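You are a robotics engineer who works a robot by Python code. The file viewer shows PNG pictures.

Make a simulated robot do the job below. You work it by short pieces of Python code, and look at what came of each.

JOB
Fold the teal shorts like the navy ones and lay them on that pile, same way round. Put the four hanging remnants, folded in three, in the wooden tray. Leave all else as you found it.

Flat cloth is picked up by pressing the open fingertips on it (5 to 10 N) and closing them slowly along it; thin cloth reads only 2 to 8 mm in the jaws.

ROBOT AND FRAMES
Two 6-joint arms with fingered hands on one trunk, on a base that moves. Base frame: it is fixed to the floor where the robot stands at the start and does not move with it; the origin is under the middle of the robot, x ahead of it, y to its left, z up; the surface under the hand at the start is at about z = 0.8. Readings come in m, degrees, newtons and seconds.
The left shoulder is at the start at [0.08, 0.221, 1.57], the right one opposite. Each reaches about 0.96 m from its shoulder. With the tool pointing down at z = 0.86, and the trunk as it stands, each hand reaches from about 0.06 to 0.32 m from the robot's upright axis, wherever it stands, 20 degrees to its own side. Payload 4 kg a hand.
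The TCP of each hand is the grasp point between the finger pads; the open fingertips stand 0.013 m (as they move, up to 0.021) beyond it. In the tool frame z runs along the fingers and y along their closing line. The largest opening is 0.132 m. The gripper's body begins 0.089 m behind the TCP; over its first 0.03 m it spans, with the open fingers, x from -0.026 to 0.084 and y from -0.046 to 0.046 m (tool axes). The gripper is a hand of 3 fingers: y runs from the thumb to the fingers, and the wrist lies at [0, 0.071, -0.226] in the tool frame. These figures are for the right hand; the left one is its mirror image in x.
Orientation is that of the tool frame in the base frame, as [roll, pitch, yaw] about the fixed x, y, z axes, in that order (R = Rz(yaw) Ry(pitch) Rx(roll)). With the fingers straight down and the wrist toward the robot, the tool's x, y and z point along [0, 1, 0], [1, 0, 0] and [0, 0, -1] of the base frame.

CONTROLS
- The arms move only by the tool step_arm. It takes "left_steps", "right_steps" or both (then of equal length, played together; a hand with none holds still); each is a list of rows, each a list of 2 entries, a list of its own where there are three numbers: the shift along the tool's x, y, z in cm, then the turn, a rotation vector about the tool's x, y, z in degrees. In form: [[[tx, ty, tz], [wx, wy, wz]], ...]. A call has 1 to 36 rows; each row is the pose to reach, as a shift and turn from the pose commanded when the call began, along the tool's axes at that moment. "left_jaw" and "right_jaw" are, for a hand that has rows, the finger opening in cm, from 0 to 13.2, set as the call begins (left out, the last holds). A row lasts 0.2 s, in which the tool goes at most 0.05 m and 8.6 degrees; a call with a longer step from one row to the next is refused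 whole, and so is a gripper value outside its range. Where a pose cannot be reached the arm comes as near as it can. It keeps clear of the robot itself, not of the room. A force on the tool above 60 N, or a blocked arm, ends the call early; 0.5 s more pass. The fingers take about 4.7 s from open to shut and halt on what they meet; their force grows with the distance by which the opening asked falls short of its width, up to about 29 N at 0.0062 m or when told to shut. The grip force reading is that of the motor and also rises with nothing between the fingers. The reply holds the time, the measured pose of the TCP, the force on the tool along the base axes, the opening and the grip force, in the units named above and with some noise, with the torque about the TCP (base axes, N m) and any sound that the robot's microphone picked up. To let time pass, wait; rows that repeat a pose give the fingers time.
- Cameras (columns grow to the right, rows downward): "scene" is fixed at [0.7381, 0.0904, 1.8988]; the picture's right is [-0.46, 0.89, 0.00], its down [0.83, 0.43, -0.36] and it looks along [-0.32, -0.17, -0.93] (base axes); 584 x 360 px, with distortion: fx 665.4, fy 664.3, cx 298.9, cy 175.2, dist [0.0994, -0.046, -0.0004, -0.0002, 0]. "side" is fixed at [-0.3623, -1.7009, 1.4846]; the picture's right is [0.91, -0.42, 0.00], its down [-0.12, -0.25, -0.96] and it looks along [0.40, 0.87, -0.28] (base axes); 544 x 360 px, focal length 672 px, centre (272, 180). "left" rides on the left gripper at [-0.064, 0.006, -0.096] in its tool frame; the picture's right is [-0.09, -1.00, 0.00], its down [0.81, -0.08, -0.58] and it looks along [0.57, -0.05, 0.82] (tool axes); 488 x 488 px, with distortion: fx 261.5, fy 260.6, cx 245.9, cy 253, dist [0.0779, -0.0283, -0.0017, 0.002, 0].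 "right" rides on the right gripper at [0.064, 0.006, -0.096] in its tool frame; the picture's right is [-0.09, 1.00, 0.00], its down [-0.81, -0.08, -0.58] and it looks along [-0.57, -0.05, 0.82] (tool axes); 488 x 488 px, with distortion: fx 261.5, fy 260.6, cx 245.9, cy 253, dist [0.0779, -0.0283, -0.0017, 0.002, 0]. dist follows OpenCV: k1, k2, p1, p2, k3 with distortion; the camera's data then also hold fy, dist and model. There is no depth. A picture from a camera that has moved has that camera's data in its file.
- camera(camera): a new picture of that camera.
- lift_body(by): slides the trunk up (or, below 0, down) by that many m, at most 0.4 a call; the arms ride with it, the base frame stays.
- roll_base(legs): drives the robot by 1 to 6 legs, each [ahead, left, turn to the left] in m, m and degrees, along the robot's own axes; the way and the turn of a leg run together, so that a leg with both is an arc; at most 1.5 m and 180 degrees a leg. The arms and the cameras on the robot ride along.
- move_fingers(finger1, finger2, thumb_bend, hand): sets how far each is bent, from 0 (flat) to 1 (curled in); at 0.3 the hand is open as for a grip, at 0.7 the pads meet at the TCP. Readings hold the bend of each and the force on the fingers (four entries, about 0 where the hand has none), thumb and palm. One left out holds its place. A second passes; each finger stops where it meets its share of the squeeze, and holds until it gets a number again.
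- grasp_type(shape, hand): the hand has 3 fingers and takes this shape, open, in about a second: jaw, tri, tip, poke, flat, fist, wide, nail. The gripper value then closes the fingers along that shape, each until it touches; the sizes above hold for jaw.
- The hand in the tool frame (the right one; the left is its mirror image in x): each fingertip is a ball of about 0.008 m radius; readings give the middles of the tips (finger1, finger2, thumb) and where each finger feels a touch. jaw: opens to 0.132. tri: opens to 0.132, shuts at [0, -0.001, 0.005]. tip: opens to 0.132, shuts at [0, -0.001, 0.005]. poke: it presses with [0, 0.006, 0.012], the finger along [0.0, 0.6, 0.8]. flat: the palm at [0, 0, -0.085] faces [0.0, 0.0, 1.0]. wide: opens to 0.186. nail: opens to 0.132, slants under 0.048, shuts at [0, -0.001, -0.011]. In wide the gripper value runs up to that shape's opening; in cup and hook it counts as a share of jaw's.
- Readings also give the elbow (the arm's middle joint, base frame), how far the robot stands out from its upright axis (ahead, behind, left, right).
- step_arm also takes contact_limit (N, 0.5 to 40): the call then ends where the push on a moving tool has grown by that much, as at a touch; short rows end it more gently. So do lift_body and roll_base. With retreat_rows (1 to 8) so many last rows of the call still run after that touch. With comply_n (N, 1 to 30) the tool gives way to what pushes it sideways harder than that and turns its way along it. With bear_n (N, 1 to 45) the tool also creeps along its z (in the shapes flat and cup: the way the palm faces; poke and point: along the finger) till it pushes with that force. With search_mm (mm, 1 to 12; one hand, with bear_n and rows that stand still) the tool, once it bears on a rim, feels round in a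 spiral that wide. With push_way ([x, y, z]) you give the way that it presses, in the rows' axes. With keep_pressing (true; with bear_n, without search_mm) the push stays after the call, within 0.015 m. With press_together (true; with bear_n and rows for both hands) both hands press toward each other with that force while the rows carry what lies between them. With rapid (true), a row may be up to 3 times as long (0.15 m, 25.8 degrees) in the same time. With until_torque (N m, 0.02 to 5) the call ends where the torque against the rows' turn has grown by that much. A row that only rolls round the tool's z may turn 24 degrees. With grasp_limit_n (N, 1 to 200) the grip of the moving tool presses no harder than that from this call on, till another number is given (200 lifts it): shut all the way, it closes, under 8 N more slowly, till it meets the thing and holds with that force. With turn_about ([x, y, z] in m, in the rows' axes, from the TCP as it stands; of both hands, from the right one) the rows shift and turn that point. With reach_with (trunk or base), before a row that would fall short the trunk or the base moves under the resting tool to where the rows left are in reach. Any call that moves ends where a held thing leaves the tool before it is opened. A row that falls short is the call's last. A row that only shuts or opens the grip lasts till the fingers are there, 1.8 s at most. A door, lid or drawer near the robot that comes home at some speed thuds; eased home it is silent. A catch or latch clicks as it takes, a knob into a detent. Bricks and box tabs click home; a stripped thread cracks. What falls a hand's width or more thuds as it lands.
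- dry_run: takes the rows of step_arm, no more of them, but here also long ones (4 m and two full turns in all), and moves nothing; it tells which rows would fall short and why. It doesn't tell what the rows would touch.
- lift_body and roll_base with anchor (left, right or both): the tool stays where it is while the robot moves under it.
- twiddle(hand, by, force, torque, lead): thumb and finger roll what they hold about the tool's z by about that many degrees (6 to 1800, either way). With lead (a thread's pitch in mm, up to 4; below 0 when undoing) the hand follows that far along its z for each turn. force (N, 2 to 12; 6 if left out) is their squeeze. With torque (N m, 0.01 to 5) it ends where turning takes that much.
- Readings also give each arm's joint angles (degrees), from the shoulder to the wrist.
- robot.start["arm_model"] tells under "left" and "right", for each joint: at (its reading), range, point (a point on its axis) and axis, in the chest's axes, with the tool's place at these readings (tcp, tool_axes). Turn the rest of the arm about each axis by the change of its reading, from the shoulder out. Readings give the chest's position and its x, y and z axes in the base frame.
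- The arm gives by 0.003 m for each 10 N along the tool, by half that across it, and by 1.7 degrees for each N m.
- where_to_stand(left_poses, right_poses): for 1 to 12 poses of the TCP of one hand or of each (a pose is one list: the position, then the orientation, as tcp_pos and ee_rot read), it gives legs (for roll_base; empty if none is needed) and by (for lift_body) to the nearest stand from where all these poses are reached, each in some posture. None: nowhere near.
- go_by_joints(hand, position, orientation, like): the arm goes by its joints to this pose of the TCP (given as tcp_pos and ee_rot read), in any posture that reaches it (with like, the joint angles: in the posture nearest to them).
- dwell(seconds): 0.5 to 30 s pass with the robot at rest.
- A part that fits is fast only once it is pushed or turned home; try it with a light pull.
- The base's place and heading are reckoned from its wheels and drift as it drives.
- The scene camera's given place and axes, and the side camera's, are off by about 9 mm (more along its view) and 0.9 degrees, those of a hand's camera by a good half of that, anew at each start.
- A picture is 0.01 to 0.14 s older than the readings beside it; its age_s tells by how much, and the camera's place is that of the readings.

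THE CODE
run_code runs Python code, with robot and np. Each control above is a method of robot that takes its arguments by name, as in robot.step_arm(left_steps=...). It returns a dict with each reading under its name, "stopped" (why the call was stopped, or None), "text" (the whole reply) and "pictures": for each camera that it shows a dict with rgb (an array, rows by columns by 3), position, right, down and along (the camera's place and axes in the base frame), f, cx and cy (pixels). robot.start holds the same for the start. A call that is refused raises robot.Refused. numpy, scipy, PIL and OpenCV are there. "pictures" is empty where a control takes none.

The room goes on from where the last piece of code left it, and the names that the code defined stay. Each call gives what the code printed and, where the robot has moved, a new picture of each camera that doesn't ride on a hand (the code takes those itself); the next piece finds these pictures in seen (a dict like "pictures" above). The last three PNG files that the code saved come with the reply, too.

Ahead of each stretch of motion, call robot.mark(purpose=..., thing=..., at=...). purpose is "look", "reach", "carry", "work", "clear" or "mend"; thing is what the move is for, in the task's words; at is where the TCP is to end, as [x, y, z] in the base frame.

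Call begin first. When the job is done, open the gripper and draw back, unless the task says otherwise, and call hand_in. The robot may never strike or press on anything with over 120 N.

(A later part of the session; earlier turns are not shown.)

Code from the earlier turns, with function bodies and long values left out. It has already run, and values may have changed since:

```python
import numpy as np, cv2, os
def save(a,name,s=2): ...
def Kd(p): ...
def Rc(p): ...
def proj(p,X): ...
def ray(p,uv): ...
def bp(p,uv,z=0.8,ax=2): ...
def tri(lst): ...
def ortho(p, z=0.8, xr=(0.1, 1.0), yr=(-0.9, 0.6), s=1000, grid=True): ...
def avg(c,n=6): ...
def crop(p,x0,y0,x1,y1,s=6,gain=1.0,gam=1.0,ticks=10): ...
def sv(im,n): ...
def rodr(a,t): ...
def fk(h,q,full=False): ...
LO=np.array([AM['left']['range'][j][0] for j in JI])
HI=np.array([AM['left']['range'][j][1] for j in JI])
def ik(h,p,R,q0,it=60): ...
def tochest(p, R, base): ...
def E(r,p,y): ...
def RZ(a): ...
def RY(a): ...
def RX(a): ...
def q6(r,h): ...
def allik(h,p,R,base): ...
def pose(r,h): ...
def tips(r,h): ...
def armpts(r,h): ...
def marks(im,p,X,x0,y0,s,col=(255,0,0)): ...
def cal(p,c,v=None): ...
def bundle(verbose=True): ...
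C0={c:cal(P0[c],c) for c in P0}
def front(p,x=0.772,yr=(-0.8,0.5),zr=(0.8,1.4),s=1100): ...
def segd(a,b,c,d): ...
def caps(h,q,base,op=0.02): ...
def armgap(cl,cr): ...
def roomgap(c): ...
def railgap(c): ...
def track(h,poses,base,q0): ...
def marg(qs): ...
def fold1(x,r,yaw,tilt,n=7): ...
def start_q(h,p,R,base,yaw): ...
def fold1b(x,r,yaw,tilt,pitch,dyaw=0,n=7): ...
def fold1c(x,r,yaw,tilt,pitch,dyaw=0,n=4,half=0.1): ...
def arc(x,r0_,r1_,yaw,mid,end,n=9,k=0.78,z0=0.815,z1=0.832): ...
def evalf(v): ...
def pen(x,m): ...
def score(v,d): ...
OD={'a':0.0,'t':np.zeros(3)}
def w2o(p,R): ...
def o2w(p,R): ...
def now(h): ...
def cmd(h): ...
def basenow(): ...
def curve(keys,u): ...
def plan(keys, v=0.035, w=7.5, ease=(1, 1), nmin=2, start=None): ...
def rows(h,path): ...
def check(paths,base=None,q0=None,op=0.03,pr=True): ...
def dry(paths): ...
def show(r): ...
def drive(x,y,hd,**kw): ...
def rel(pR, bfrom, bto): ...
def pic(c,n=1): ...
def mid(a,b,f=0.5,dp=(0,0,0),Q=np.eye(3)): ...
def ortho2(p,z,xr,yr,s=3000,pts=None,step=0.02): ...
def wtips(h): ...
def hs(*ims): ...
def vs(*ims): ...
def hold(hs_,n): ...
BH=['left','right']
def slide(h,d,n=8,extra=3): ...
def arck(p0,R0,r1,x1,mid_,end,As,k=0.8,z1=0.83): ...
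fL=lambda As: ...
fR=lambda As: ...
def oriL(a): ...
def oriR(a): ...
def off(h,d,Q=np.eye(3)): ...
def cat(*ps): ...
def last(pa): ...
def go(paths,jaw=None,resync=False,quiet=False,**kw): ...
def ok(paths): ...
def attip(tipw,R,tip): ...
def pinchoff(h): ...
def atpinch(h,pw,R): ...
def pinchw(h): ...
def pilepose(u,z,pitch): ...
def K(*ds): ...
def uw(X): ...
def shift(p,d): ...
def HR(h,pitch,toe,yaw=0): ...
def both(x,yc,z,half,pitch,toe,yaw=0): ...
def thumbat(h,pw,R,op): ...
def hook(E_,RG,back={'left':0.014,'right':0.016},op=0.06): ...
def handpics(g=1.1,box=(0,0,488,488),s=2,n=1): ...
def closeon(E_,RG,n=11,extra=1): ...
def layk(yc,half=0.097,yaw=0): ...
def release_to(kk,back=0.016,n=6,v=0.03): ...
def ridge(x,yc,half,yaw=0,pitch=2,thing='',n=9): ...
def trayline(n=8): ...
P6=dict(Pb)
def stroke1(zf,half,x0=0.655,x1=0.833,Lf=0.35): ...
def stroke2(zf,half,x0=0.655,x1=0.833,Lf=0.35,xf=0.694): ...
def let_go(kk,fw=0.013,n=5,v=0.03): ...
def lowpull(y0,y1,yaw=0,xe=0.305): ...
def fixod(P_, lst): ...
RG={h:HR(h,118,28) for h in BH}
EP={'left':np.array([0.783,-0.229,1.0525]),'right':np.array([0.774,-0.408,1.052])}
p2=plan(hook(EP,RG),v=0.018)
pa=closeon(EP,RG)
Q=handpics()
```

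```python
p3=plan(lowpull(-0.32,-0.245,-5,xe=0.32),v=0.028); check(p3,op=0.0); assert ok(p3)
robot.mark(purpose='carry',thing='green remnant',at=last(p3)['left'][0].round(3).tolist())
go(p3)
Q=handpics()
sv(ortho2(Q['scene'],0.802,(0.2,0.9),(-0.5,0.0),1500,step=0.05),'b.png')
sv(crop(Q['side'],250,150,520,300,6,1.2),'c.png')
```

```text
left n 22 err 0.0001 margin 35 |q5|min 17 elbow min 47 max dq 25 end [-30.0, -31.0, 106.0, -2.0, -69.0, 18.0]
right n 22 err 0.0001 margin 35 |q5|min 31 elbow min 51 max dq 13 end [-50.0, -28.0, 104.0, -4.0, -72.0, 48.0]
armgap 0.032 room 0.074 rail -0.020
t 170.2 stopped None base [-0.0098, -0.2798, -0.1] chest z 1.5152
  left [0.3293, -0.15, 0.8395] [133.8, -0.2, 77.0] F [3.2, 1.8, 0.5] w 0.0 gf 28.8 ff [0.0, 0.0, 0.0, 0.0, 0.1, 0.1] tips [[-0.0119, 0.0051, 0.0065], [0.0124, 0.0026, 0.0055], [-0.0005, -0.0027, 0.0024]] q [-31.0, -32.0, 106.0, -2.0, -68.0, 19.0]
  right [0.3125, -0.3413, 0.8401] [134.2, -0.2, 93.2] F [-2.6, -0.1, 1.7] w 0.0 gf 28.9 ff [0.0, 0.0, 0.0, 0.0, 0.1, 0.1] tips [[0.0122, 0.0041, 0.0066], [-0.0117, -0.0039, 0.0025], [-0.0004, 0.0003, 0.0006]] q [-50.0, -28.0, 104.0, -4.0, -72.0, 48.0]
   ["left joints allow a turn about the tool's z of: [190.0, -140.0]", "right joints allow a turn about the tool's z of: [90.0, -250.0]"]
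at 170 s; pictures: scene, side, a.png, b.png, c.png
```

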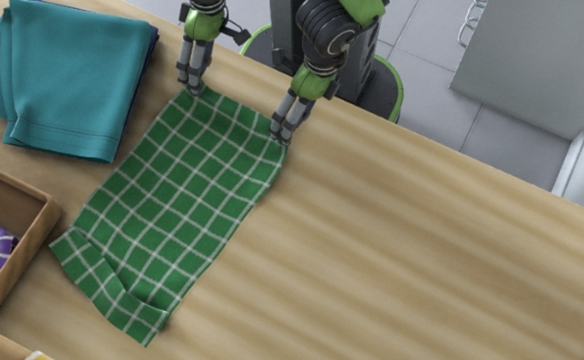

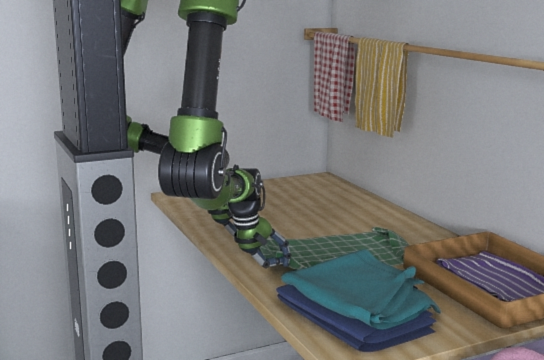

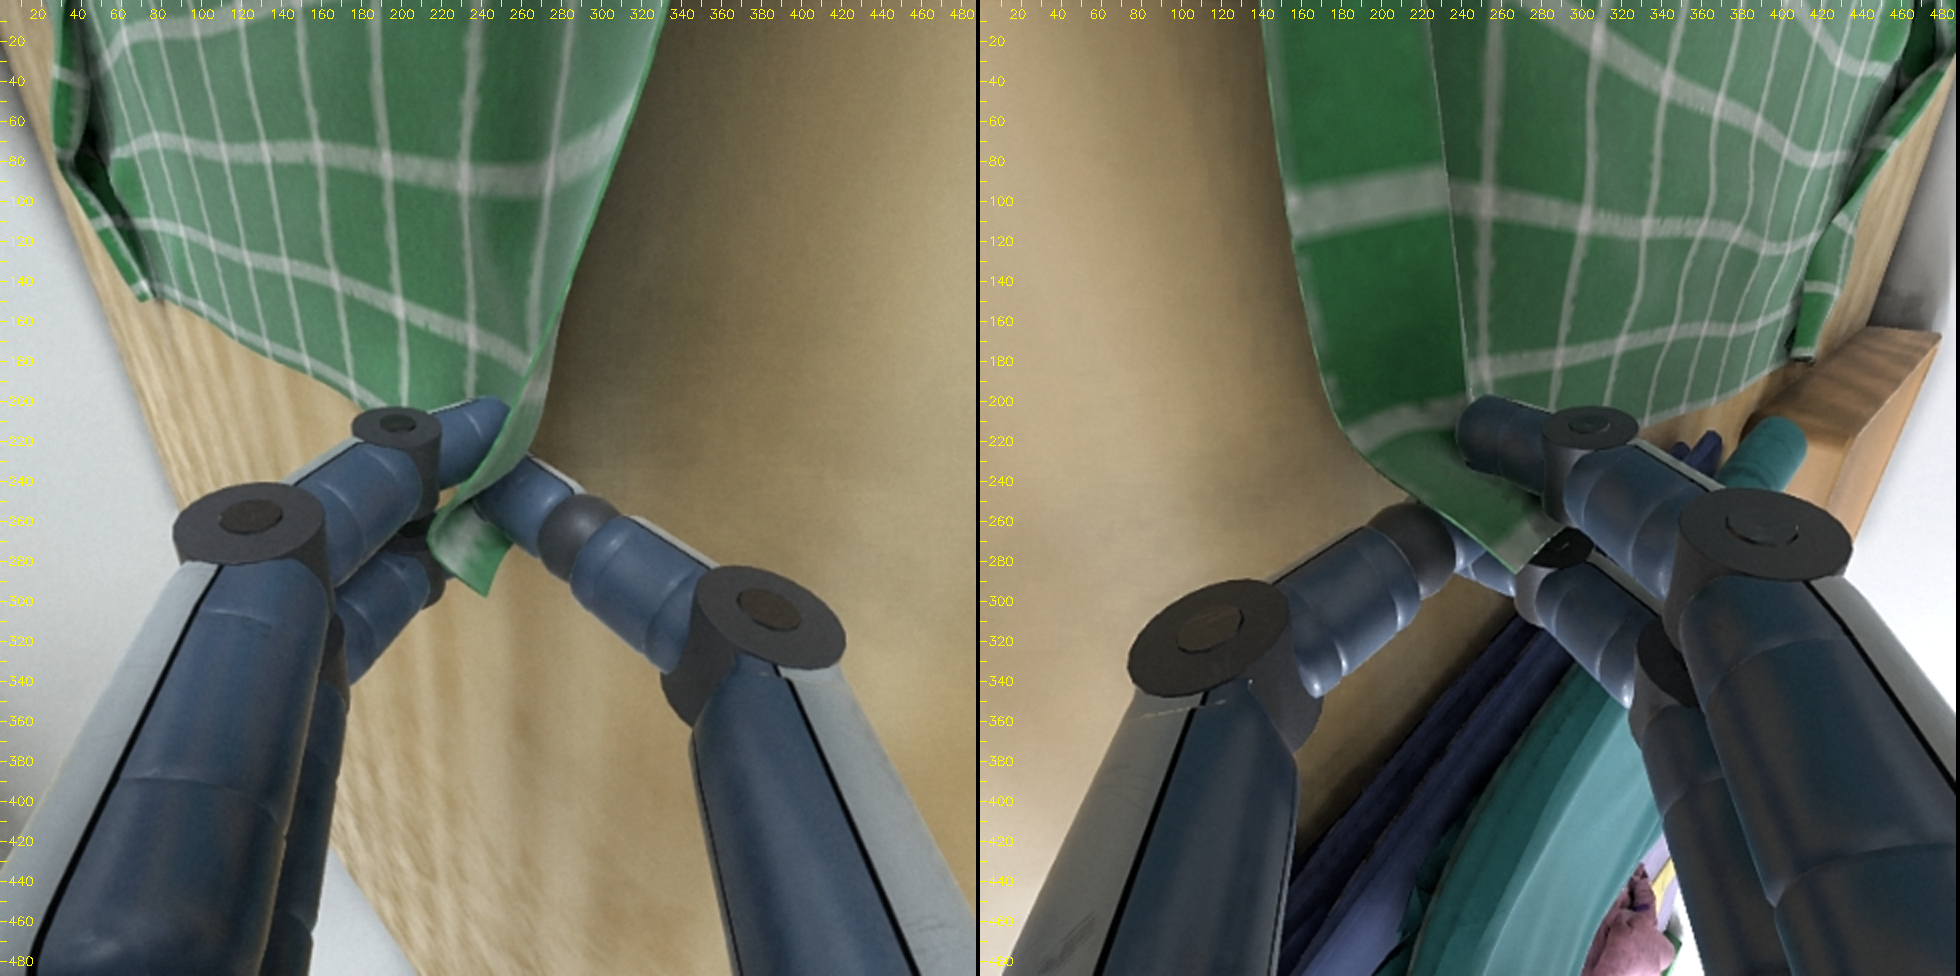

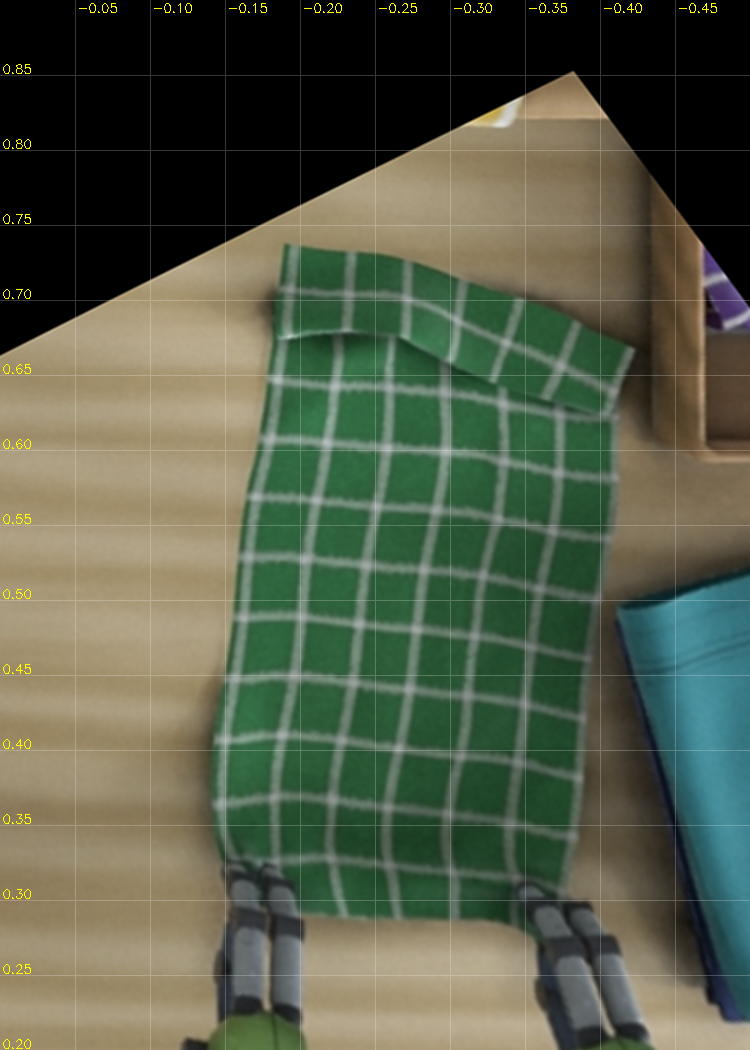

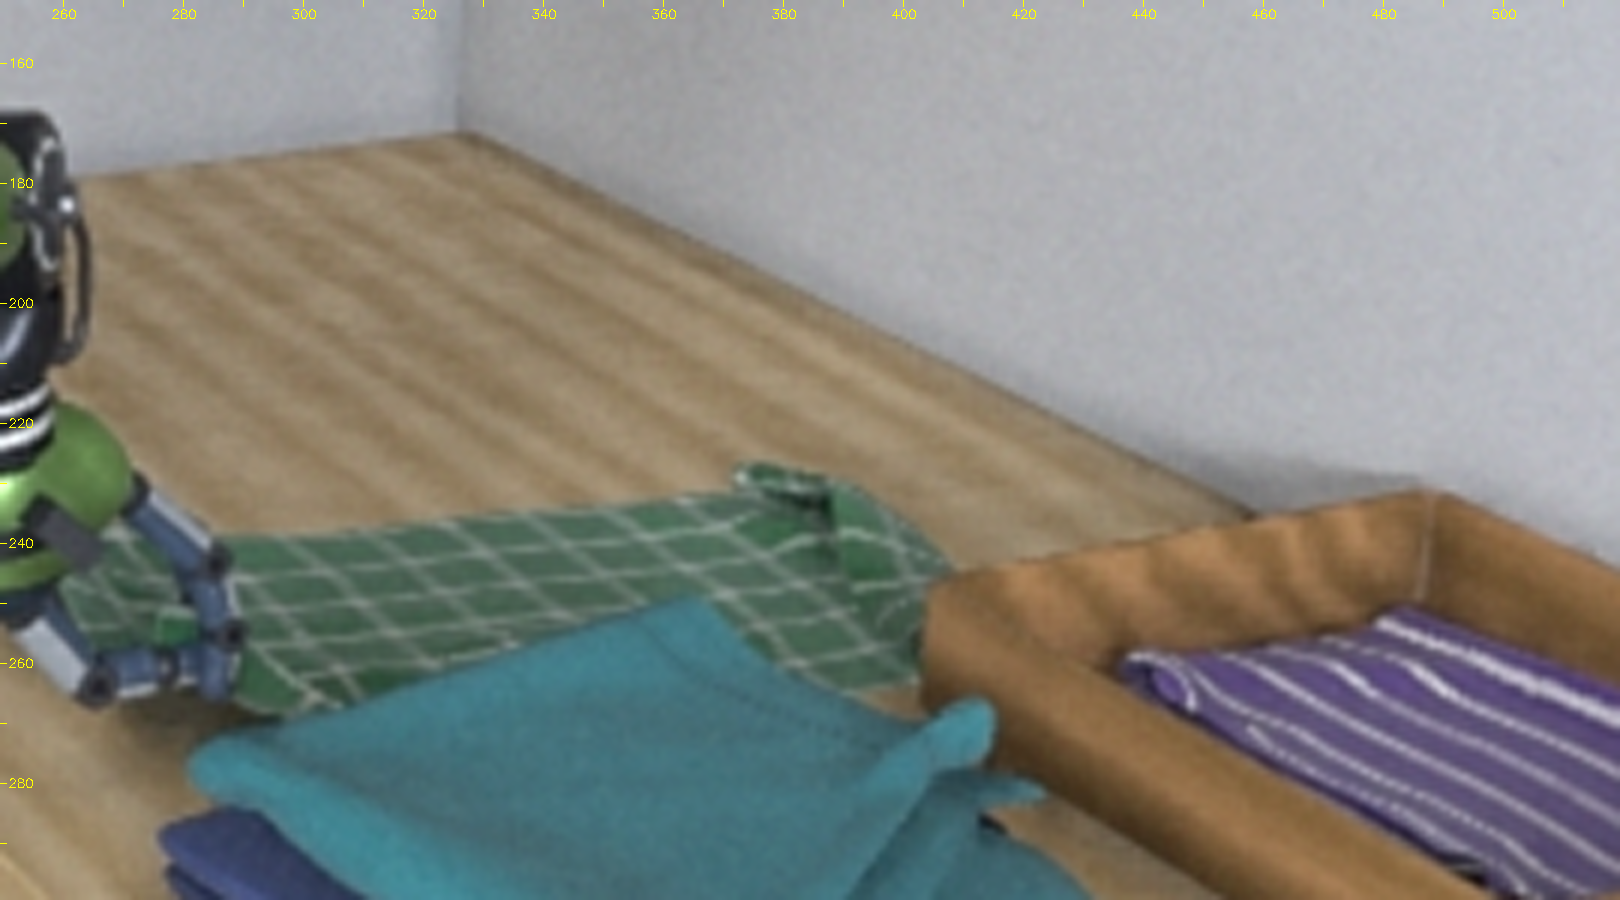

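```python
print(LO,HI)
sv(ortho2(Q['scene'],0.802,(0.26,0.76),(-0.44,-0.10),2600,step=0.02),'b.png')
b0=basenow()
for cz in [b0[3],b0[3]+0.03]:
  for pit in [1,2,3,4]:
    B=(b0[0],b0[1],b0[2],cz)
    p4=plan(K(both(0.38,-0.25,0.875,.097,26,4,-5),both(0.455,-0.265,0.85,.097,9,0,-5),both(0.458,-0.267,0.8165,.099,pit,0,-5)),v=0.03); print(cz,pit); Q4=check(p4,base=B,op=0.05)
```

```text
[-107.  -66.    2. -164. -115. -172.] [107. 124. 147. 164. 115. 172.]
1.5152 1
left n 9 err 0.0033 margin 0 |q5|min 74 elbow min 57 max dq 13 end [-16.0, 18.0, 57.0, 8.0, -113.0, 12.0]
right n 9 err 0.0001 margin 0 |q5|min 76 elbow min 62 max dq 11 end [-15.0, 14.0, 62.0, 13.0, -113.0, 21.0]
armgap 0.012 room 0.084 rail 0.172
1.5152 2
left n 9 err 0.0025 margin 0 |q5|min 74 elbow min 58 max dq 13 end [-16.0, 17.0, 58.0, 7.0, -113.0, 12.0]
right n 9 err 0.0001 margin 0 |q5|min 76 elbow min 64 max dq 11 end [-15.0, 13.0, 64.0, 13.0, -113.0, 21.0]
armgap 0.012 room 0.084 rail 0.176
1.5152 3
left n 9 err 0.0017 margin 0 |q5|min 74 elbow min 60 max dq 13 end [-16.0, 16.0, 60.0, 7.0, -112.0, 12.0]
right n 9 err 0.0001 margin 0 |q5|min 76 elbow min 65 max dq 11 end [-15.0, 12.0, 65.0, 13.0, -112.0, 21.0]
armgap 0.012 room 0.084 rail 0.180
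1.5152 4
left n 9 err 0.0007 margin 0 |q5|min 74 elbow min 61 max dq 13 end [-16.0, 15.0, 61.0, 7.0, -112.0, 12.0]
right n 9 err 0.0001 margin 1 |q5|min 76 elbow min 66 max dq 11 end [-15.0, 12.0, 66.0, 13.0, -112.0, 21.0]
armgap 0.012 room 0.084 rail 0.184
1.5452000000000001 1
left n 9 err 0.0001 margin 5 |q5|min 69 elbow min 47 max dq 14 end [-16.0, 21.0, 47.0, 7.0, -106.0, 11.0]
right n 9 err 0.0001 margin 6 |q5|min 71 elbow min 53 max dq 12 end [-15.0, 16.0, 53.0, 13.0, -107.0, 19.0]
armgap 0.012 room 0.084 rail 0.172
1.5452000000000001 2
left n 9 err 0.0001 margin 5 |q5|min 69 elbow min 49 max dq 14 end [-16.0, 20.0, 49.0, 7.0, -106.0, 11.0]
right n 9 err 0.0001 margin 6 |q5|min 71 elbow min 55 max dq 12 end [-15.0, 15.0, 55.0, 13.0, -106.0, 19.0]
armgap 0.012 room 0.084 rail 0.176
1.5452000000000001 3
left n 9 err 0.0001 margin 5 |q5|min 69 elbow min 50 max dq 14 end [-16.0, 19.0, 50.0, 7.0, -105.0, 11.0]
right n 9 err 0.0001 margin 6 |q5|min 71 elbow min 56 max dq 12 end [-15.0, 15.0, 56.0, 12.0, -106.0, 20.0]
armgap 0.012 room 0.084 rail 0.180
1.5452000000000001 4
left n 9 err 0.0001 margin 6 |q5|min 69 elbow min 52 max dq 14 end [-16.0, 18.0, 52.0, 7.0, -105.0, 11.0]
right n 9 err 0.0001 margin 6 |q5|min 71 elbow min 58 max dq 12 end [-15.0, 14.0, 58.0, 12.0, -106.0, 20.0]
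armgap 0.012 room 0.084 rail 0.184
at 170 s; pictures: b.png
```

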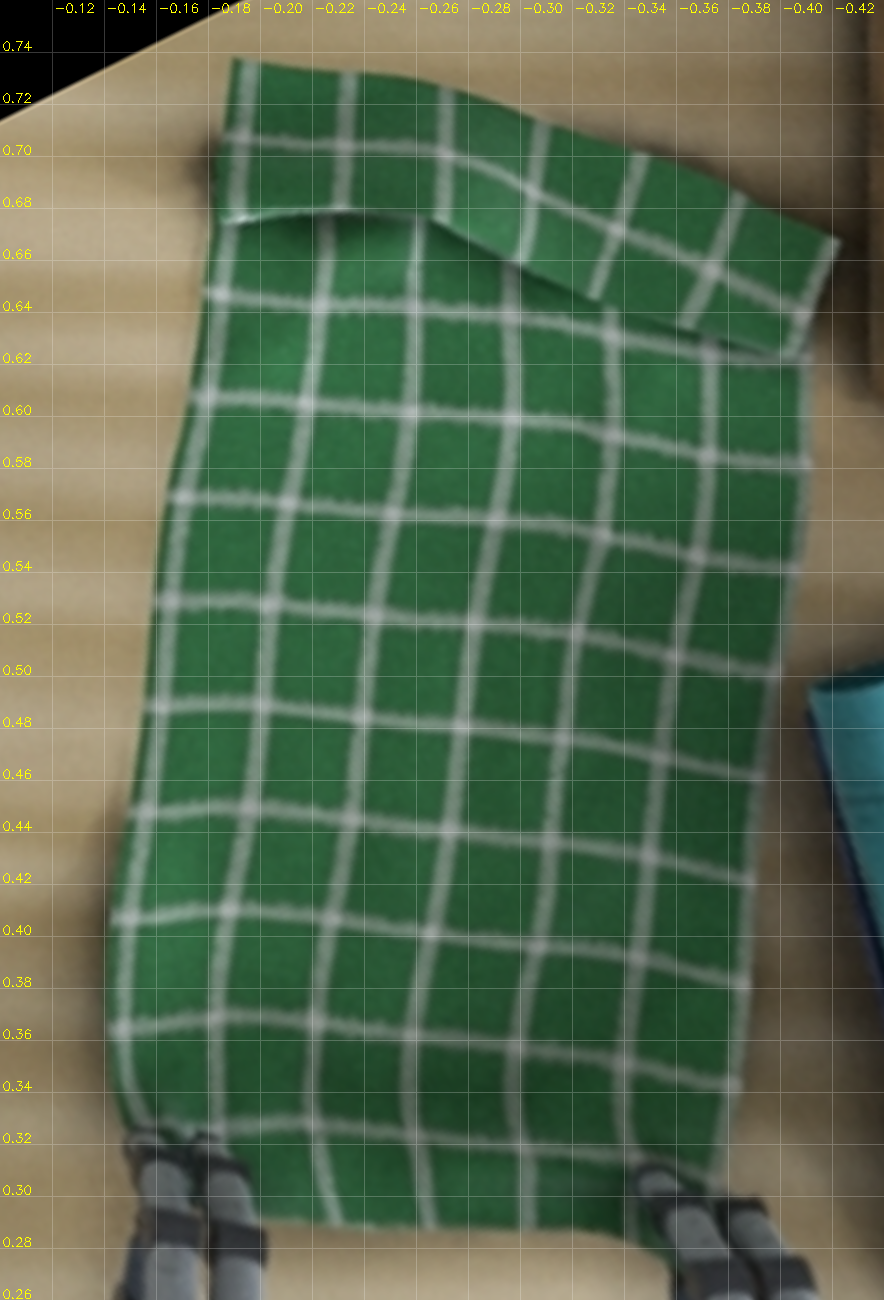

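```python
xr,yr,yw=0.460,-0.272,-6.3
pa=release_to([both(0.385,-0.258,0.878,.098,28,4,-5.5),both(xr-0.002,yr,0.848,.099,12,0,yw)])
Q4=check(pa,op=0.04); assert ok(pa)
pb=plan(K(both(xr,yr,0.8195,0.099,3,0,yw),both(xr,yr,0.8165,0.099,2,0,yw)),v=0.02,start=last(pa)); check(pb,q0={h:Q4[h][-1] for h in BH},op=0.04)
print(ok(cat(pa,pb)))
robot.mark(purpose='reach',thing='green remnant',at=last(pa)['left'][0].round(3).tolist())
go(pa,jaw=4)
Q=handpics()
sv(ortho2(Q['scene'],0.802,(0.24,0.76),(-0.44,-0.10),2200,step=0.02),'b.png')
sv(hs(*[ortho2(Q[h],0.802,(0.30,0.62),(-0.43,-0.11),2600,pts=wtips(h)) for h in BH]),'c.png')
```

```text
left n 14 err 0.0001 margin 3 |q5|min 69 elbow min 77 max dq 10 end [-18.0, 8.0, 77.0, 6.0, -112.0, 13.0]
right n 14 err 0.0002 margin 3 |q5|min 72 elbow min 82 max dq 9 end [-16.0, 4.0, 82.0, 11.0, -112.0, 24.0]
armgap 0.016 room 0.075 rail 0.213
left n 4 err 0.0000 margin 2 |q5|min 112 elbow min 57 max dq 7 end [-17.0, 18.0, 57.0, 7.0, -112.0, 11.0]
right n 4 err 0.0000 margin 2 |q5|min 112 elbow min 64 max dq 6 end [-14.0, 13.0, 64.0, 13.0, -113.0, 22.0]
armgap 0.016 room 0.084 rail 0.172
True
t 173.5 stopped None base [-0.0098, -0.2799, -0.1] chest z 1.5152
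  left [0.4697, -0.1745, 0.8472] [167.9, 0.0, 83.7] F [0.5, 1.0, 0.1] w 0.0402 gf 0.0 ff [0.1, 0.1, 0.0, 0.0, 0.1, 0.1] tips [[-0.0121, 0.0277, 0.0053], [0.0117, 0.0289, 0.0062], [-0.0006, -0.029, 0.0035]] q [-18.0, 8.0, 78.0, 6.0, -113.0, 13.0]
  right [0.4477, -0.3712, 0.8474] [168.0, -0.3, 83.5] F [-0.9, -0.6, 0.4] w 0.0412 gf 0.0 ff [0.0, 0.0, 0.1, 0.0, 0.1, 0.0] tips [[0.0118, 0.0277, 0.0048], [-0.012, 0.0281, 0.0052], [0.0002, -0.0294, 0.0042]] q [-16.0, 3.0, 83.0, 12.0, -112.0, 25.0]
   ["left joints allow a turn about the tool's z of: [190.0, -160.0]", "right joints allow a turn about the tool's z of: [140.0, -200.0]"]
at 174 s; pictures: scene, side, a.png, b.png, c.png
```

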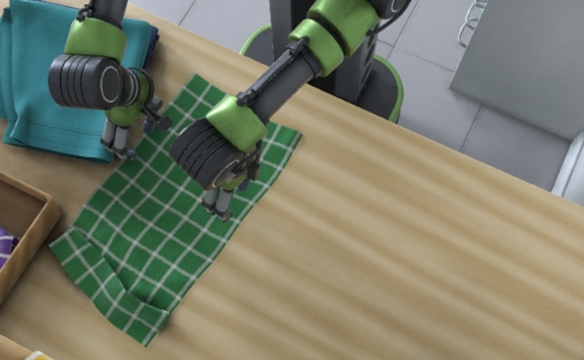

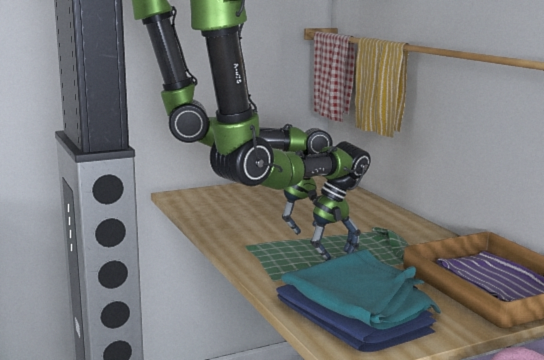

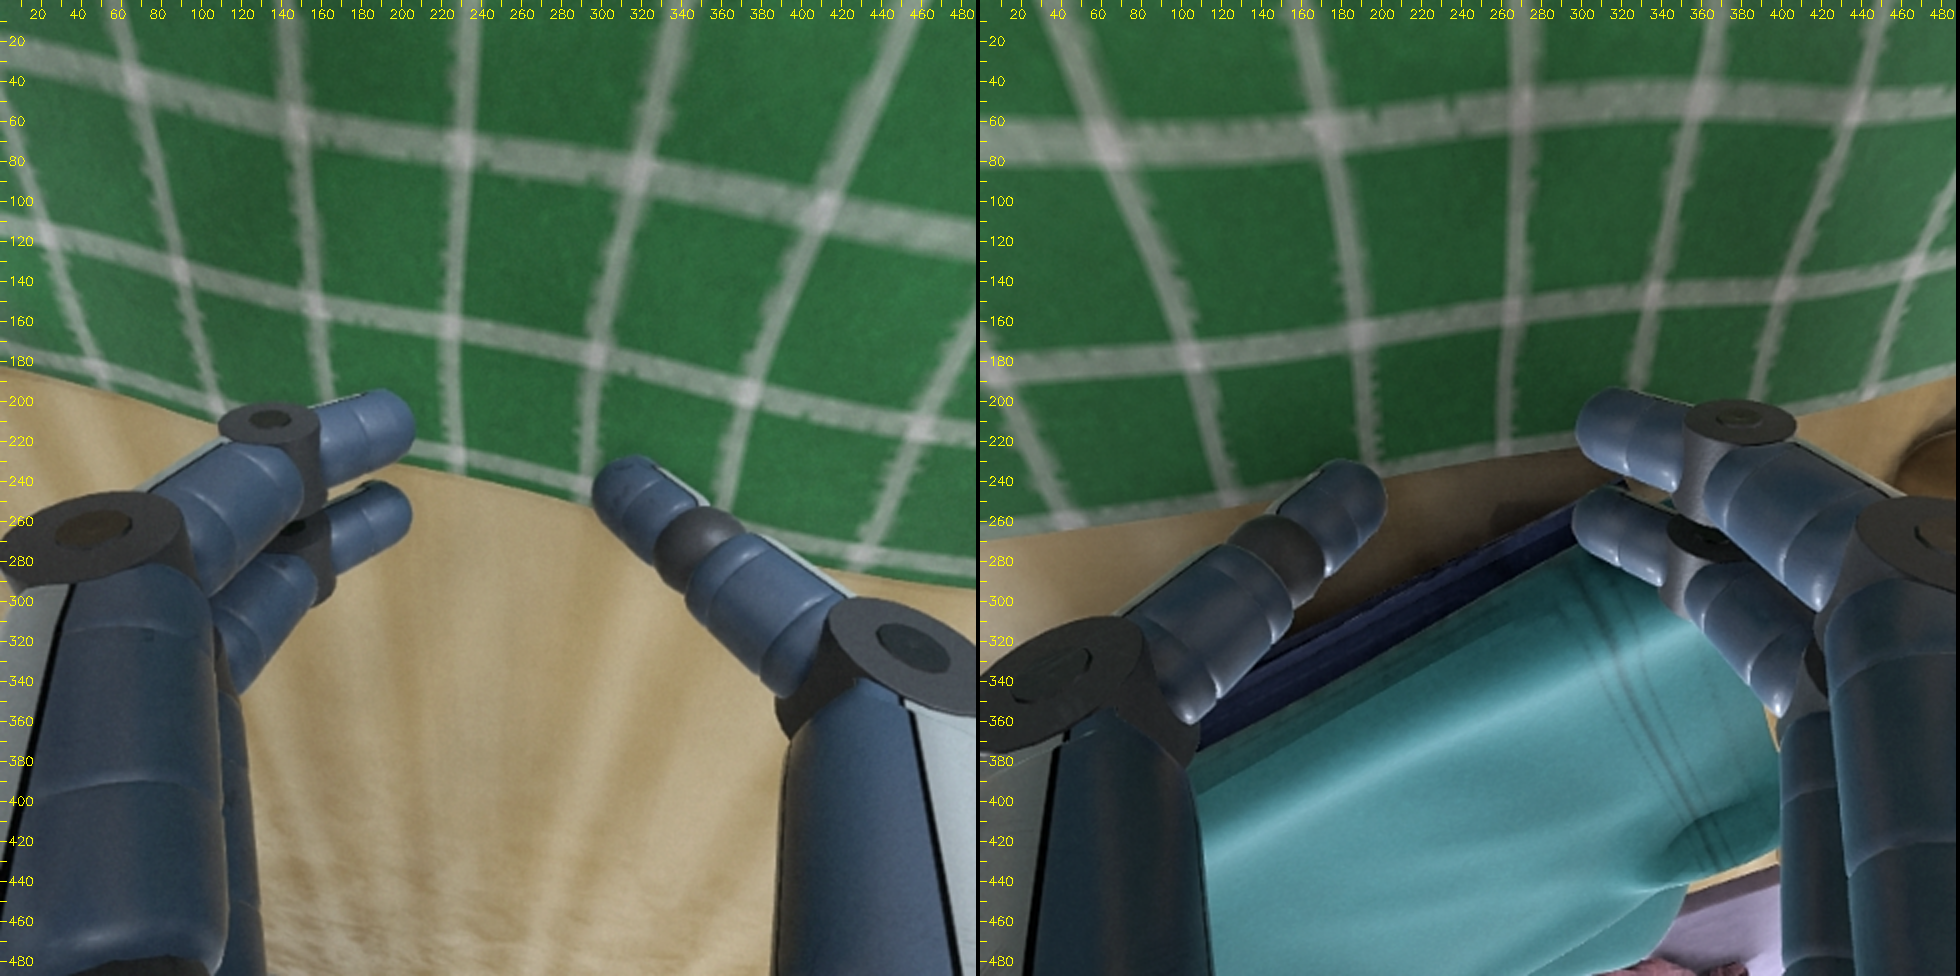

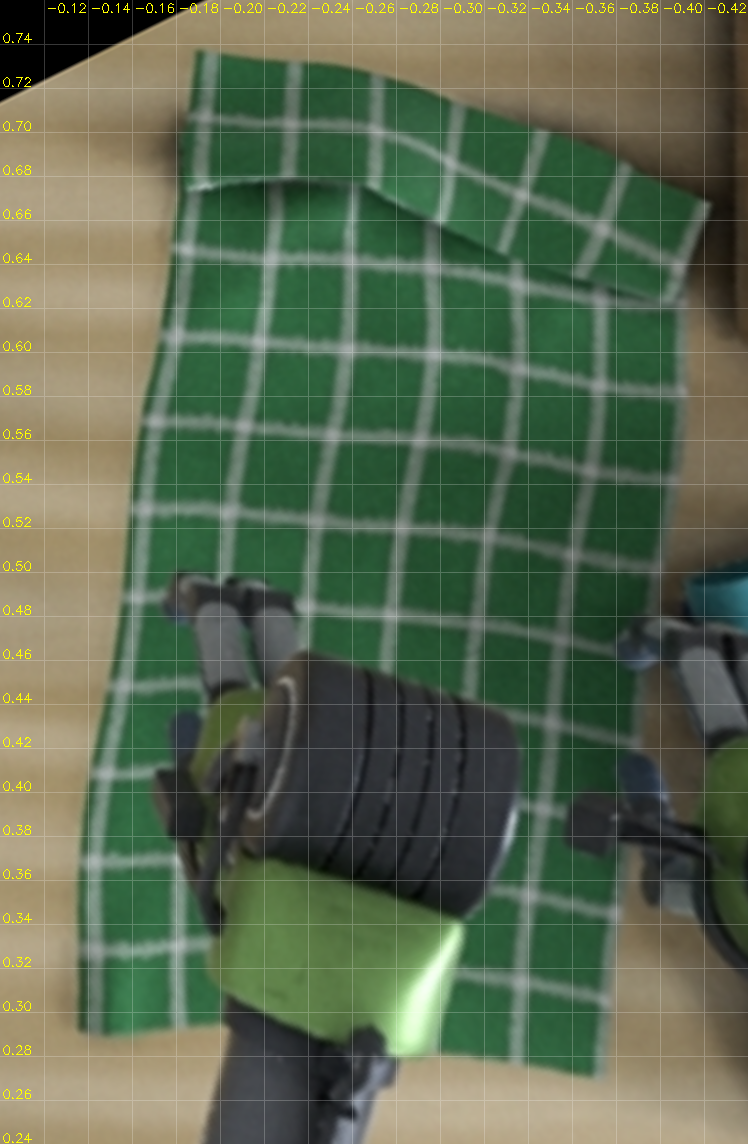

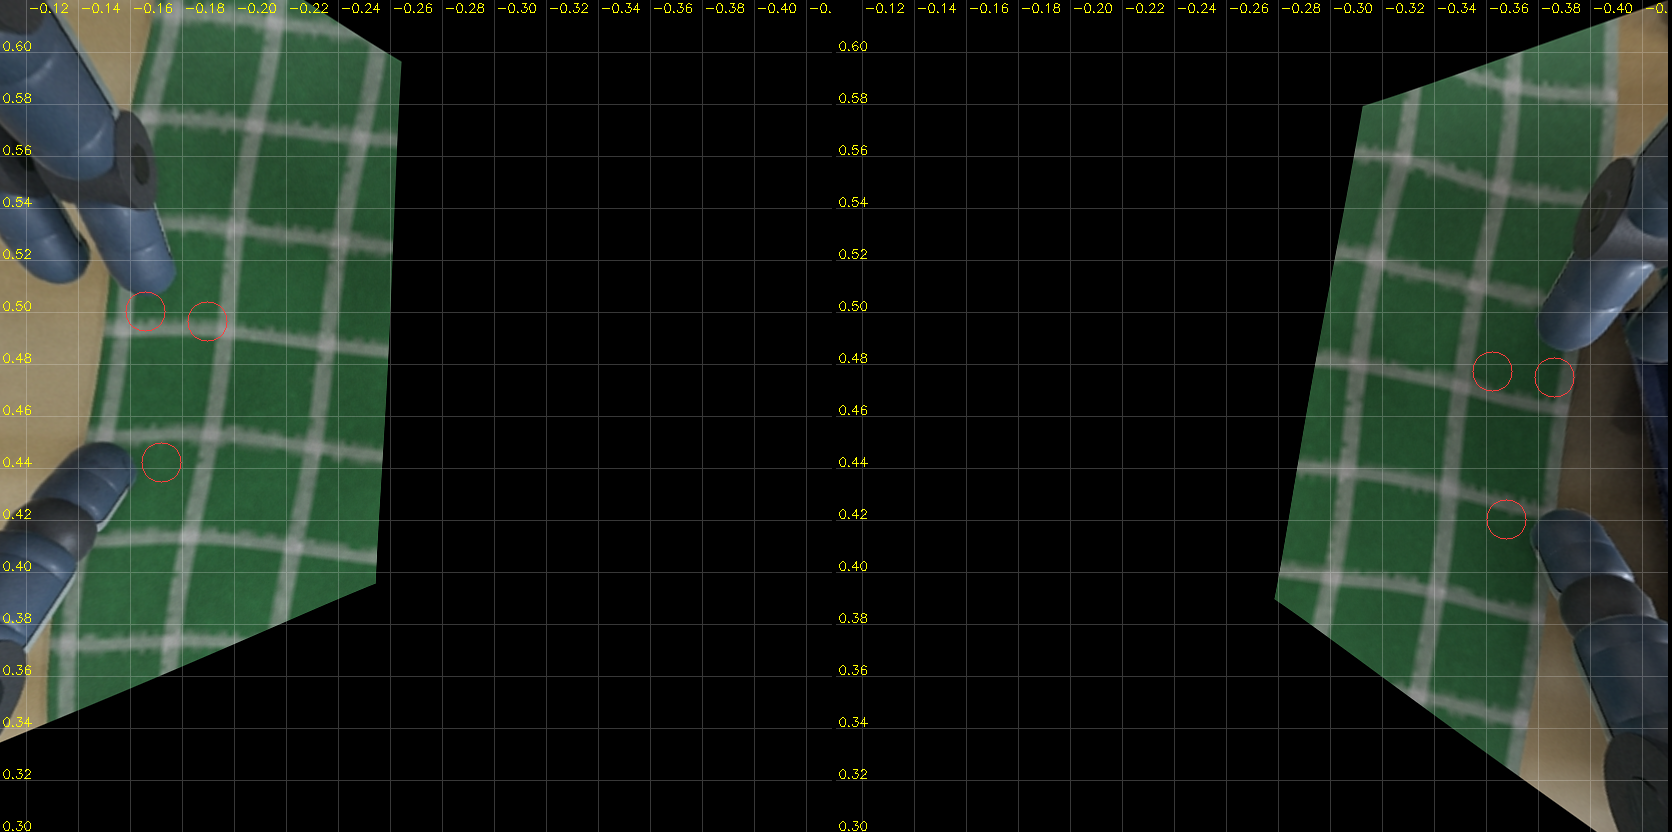

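```python
X,e=tri([(Q['scene'],(111,162.5)),(Q['side'],(365,249.5))]); print(X,e,proj(Q['right'],X))
for z in [0.82,0.835,0.85]:
    print(z,bp(Q['right'],[(300,273),(200,325),(110,376)],z).round(3).tolist(),bp(Q['right'],[(295,250),(200,297),(140,330)],z).round(3).tolist())
    print('  scene',bp(Q['scene'],[(111,162.5),(114,158),(122,130)],z).round(3).tolist())
sv(hs(crop(Q['right'],180,170,420,360,4,1.6),crop(C0['scene'],70,110,150,180,10,1.2),crop(P6['scene'],70,110,150,180,10,1.2)),'a.png')
print(wtips('right'))
```

```text
[ 0.50956807 -0.3928204   0.85020018] [0.0056, 0.0056] [[385.75798972 248.70506537]]
0.82 [[0.477, -0.42, 0.82], [0.407, -0.438, 0.82], [0.34, -0.458, 0.82]] [[0.476, -0.402, 0.82], [0.414, -0.415, 0.82], [0.373, -0.426, 0.82]]
  scene [[0.498, -0.404, 0.82], [0.489, -0.404, 0.82], [0.437, -0.42, 0.82]]
0.835 [[0.473, -0.406, 0.835], [0.411, -0.422, 0.835], [0.352, -0.44, 0.835]] [[0.471, -0.39, 0.835], [0.418, -0.402, 0.835], [0.382, -0.412, 0.835]]
  scene [[0.502, -0.397, 0.835], [0.492, -0.397, 0.835], [0.441, -0.413, 0.835]]
0.85 [[0.468, -0.392, 0.85], [0.415, -0.406, 0.85], [0.365, -0.421, 0.85]] [[0.467, -0.378, 0.85], [0.421, -0.389, 0.85], [0.39, -0.397, 0.85]]
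  scene [[0.505, -0.39, 0.85], [0.496, -0.39, 0.85], [0.445, -0.406, 0.85]]
[[ 0.47692581 -0.362662    0.84852582]
 [ 0.47470317 -0.38636079  0.84809311]
 [ 0.42000221 -0.3677918   0.83718036]]
at 174 s; pictures: none, as the robot has not moved
```

```python
robot.mark(purpose='reach',thing='green remnant',at=[0.473,-0.167,0.815])
ridge(0.461,-0.2645,0.0985,yaw=-7.0)
Q=handpics()
sv(ortho2(Q['scene'],0.802,(0.24,0.76),(-0.44,-0.10),2200,step=0.02),'b.png')
```

```text
left n 4 err 0.0000 margin 2 |q5|min 112 elbow min 57 max dq 7 end [-16.0, 18.0, 57.0, 6.0, -112.0, 9.0]
right n 4 err 0.0000 margin 3 |q5|min 112 elbow min 64 max dq 6 end [-15.0, 13.0, 64.0, 14.0, -112.0, 23.0]
armgap 0.015 room 0.084 rail 0.170
t 176.1 stopped None base [-0.0099, -0.2799, -0.1] chest z 1.5153
  left [0.4745, -0.168, 0.8153] [178.2, -0.2, 83.0] F [0.5, 0.9, 7.4] w 0.0406 gf 0.1 ff [0.0, 0.0, 0.0, 0.0, 0.6, 0.1] tips [[-0.0121, 0.0277, 0.0053], [0.0117, 0.0289, 0.0062], [-0.0006, -0.029, 0.0035]] q [-16.0, 17.0, 58.0, 6.0, -113.0, 10.0]
  right [0.4507, -0.3631, 0.8152] [178.4, -0.1, 83.0] F [-1.1, -1.1, 7.2] w 0.0407 gf 0.1 ff [0.0, 0.1, 0.1, 0.0, 7.1, 0.0] tips [[0.0118, 0.0277, 0.0048], [-0.012, 0.0281, 0.0052], [0.0002, -0.0294, 0.0042]] q [-15.0, 13.0, 64.0, 15.0, -112.0, 23.0]
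   ['left_mean force: [0.31, 0.43, 4.83]', 'left_touch: [-, -, [-0.0036, -0.031, 0.0145]]', 'right_mean force: [-0.82, -0.52, 5.17]', 'right_touch: [-, -, [-0.0011, -0.032, 0.0143]]', "left joints allow a turn about the tool's z of: [180.0, -160.0]", "right joints allow a turn about the tool's z of: [150.0, -200.0]"]
t 180.3 stopped None base [-0.0099, -0.2798, -0.1] chest z 1.5152
  left [0.4748, -0.1678, 0.8148] [177.9, -0.1, 83.0] F [0.3, -0.3, 7.1] w 0.0 gf 28.8 ff [0.0, 0.1, 0.0, 0.1, 0.0, 0.1] tips [[-0.0119, 0.0019, 0.0048], [0.0122, -0.0019, 0.0053], [-0.0003, -0.0095, 0.0028]] q [-16.0, 17.0, 58.0, 6.0, -112.0, 10.0]
  right [0.4516, -0.3626, 0.8153] [177.9, 0.0, 82.9] F [0.2, 1.5, 6.2] w 0.0 gf 29.4 ff [0.0, 0.0, 0.0, 0.0, 0.0, 0.0] tips [[0.0114, 0.001, 0.0049], [-0.0123, 0.0045, 0.0065], [0.0005, -0.0111, 0.0038]] q [-15.0, 12.0, 65.0, 15.0, -112.0, 24.0]
   ['left_mean force: [0.49, -0.39, 6.57]', 'right_mean force: [0.75, 1.26, 6.26]', "left joints allow a turn about the tool's z of: [180.0, -160.0]", "right joints allow a turn about the tool's z of: [150.0, -200.0]"]
at 180 s; pictures: scene, side, a.png, b.png
```

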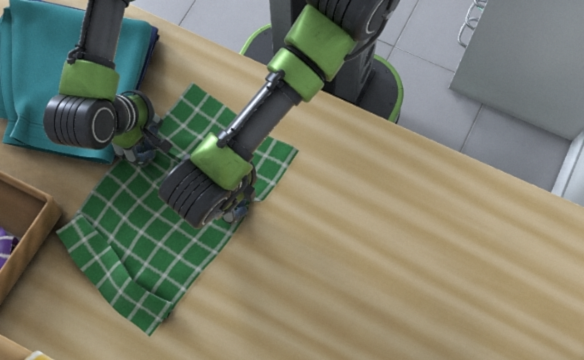

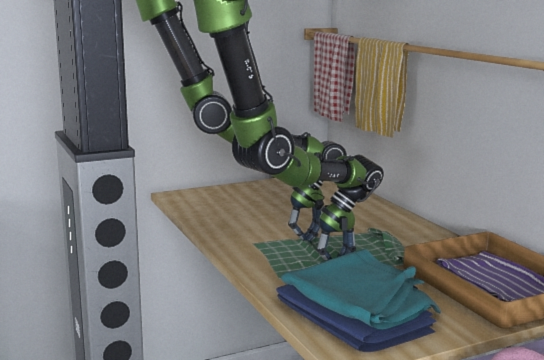

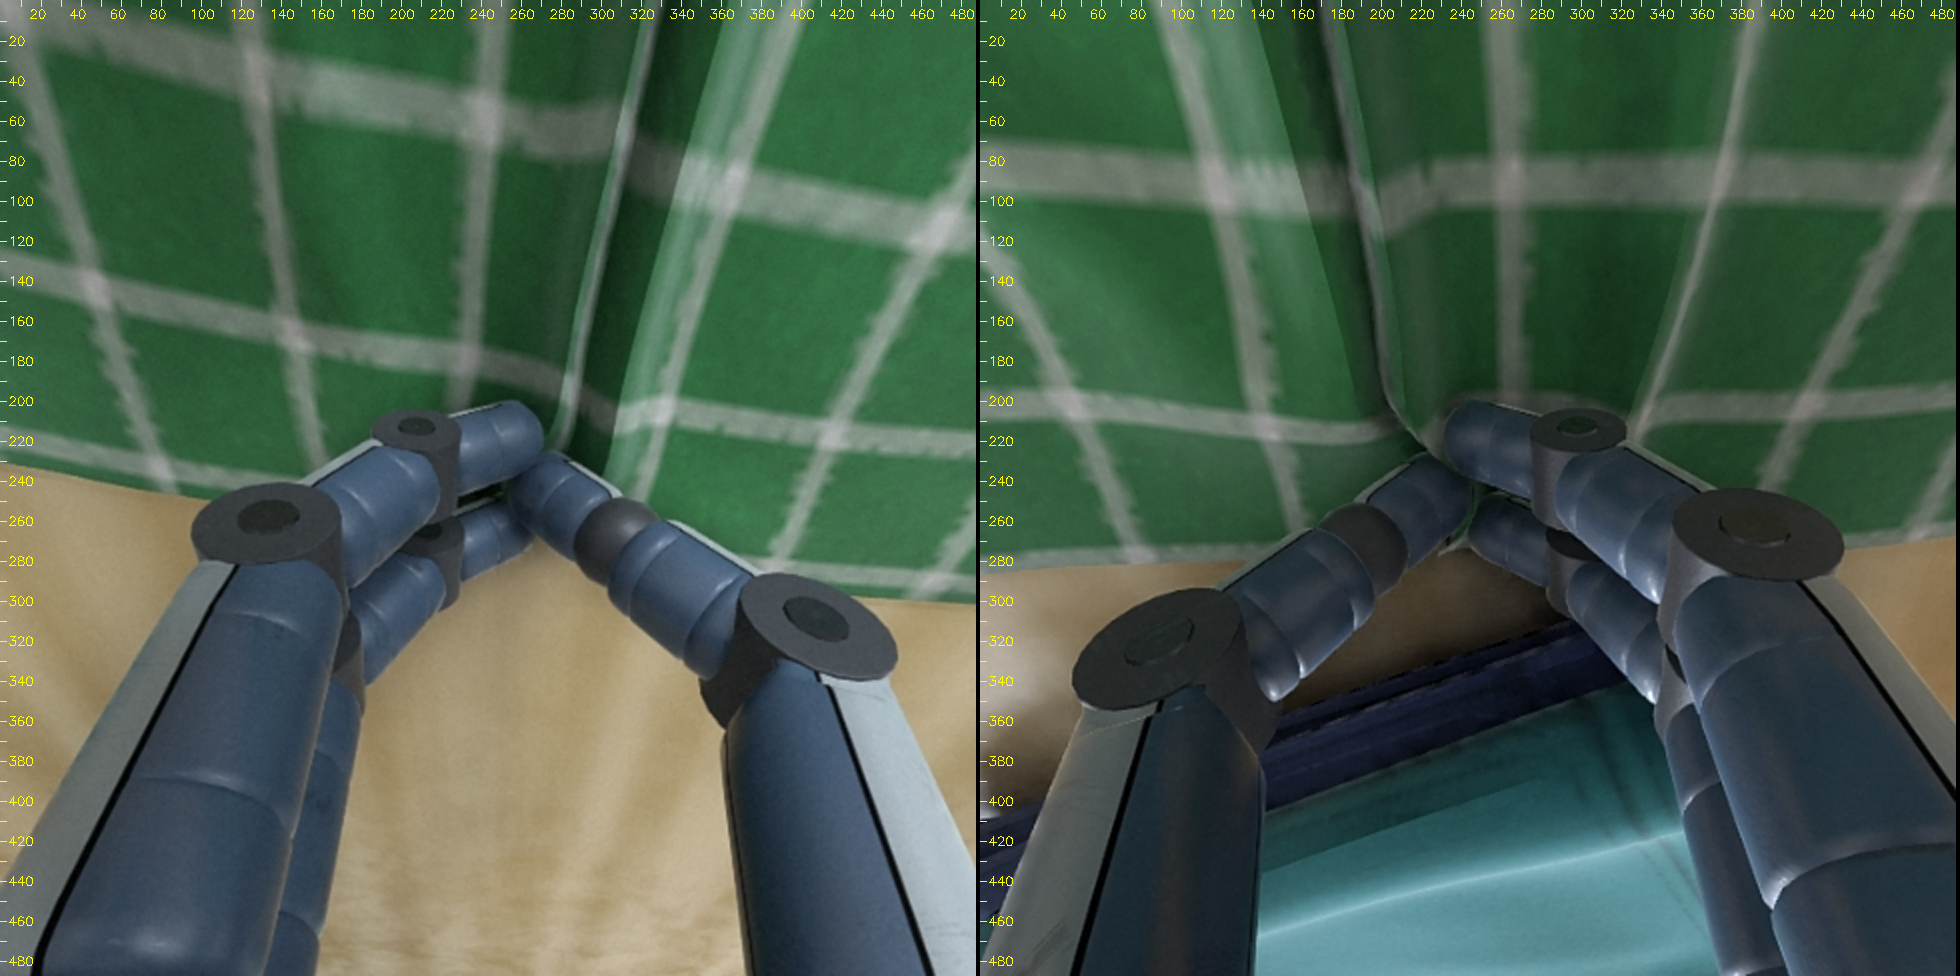

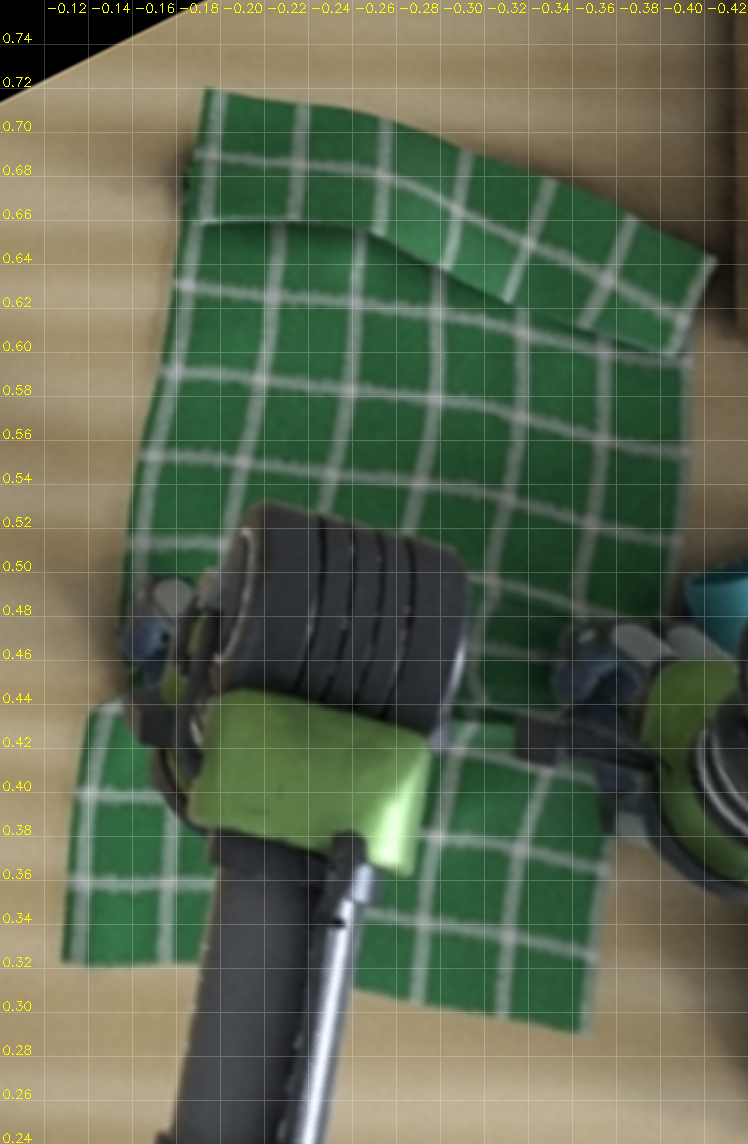

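```python
hf=0.0985
pa=plan(K(both(0.464,-0.263,0.85,hf,13,0,-7),both(0.485,-0.266,0.95,hf,39,0,-5),both(0.525,-0.277,1.10,hf,62,0,-2),both(0.56,-0.297,1.245,hf,78,0,0)),v=0.03)
check(pa,op=0.0); assert ok(pa)
robot.mark(purpose='carry',thing='green remnant',at=last(pa)['left'][0].round(3).tolist())
go(pa)
Q=handpics()
sv(hs(crop(Q['side'],290,40,460,270,5,1.3),crop(Q['scene'],0,60,300,330,4,1.1)),'b.png')
```

```text
left n 18 err 0.0001 margin 3 |q5|min 98 elbow min 61 max dq 11 end [-29.0, 1.0, 134.0, -18.0, -101.0, 21.0]
right n 18 err 0.0001 margin 3 |q5|min 98 elbow min 67 max dq 10 end [-18.0, -2.0, 138.0, -11.0, -100.0, 13.0]
armgap 0.014 room 0.089 rail 0.169
t 184.6 stopped None base [-0.0098, -0.2798, -0.1] chest z 1.5152
  left [0.5599, -0.1988, 1.2421] [102.3, 0.1, 89.8] F [2.9, 0.2, -0.7] w 0.0 gf 29.0 ff [0.0, 0.1, 0.0, 0.1, 0.0, 0.0] tips [[-0.0118, -0.0015, 0.0041], [0.0126, -0.0018, 0.004], [0.0003, -0.0087, 0.0028]] q [-30.0, 1.0, 135.0, -18.0, -101.0, 21.0]
  right [0.5596, -0.3964, 1.2417] [102.4, 0.0, 90.2] F [-4.3, 1.8, 1.5] w 0.0 gf 29.4 ff [0.0, 0.0, 0.1, 0.0, 0.1, 0.1] tips [[0.0114, 0.001, 0.0049], [-0.012, 0.0001, 0.0049], [-0.0003, -0.0097, 0.0032]] q [-19.0, -3.0, 139.0, -11.0, -100.0, 13.0]
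   ["left joints allow a turn about the tool's z of: [210.0, -140.0]", "right joints allow a turn about the tool's z of: [140.0, -190.0]"]
at 186 s; pictures: scene, side, a.png
```

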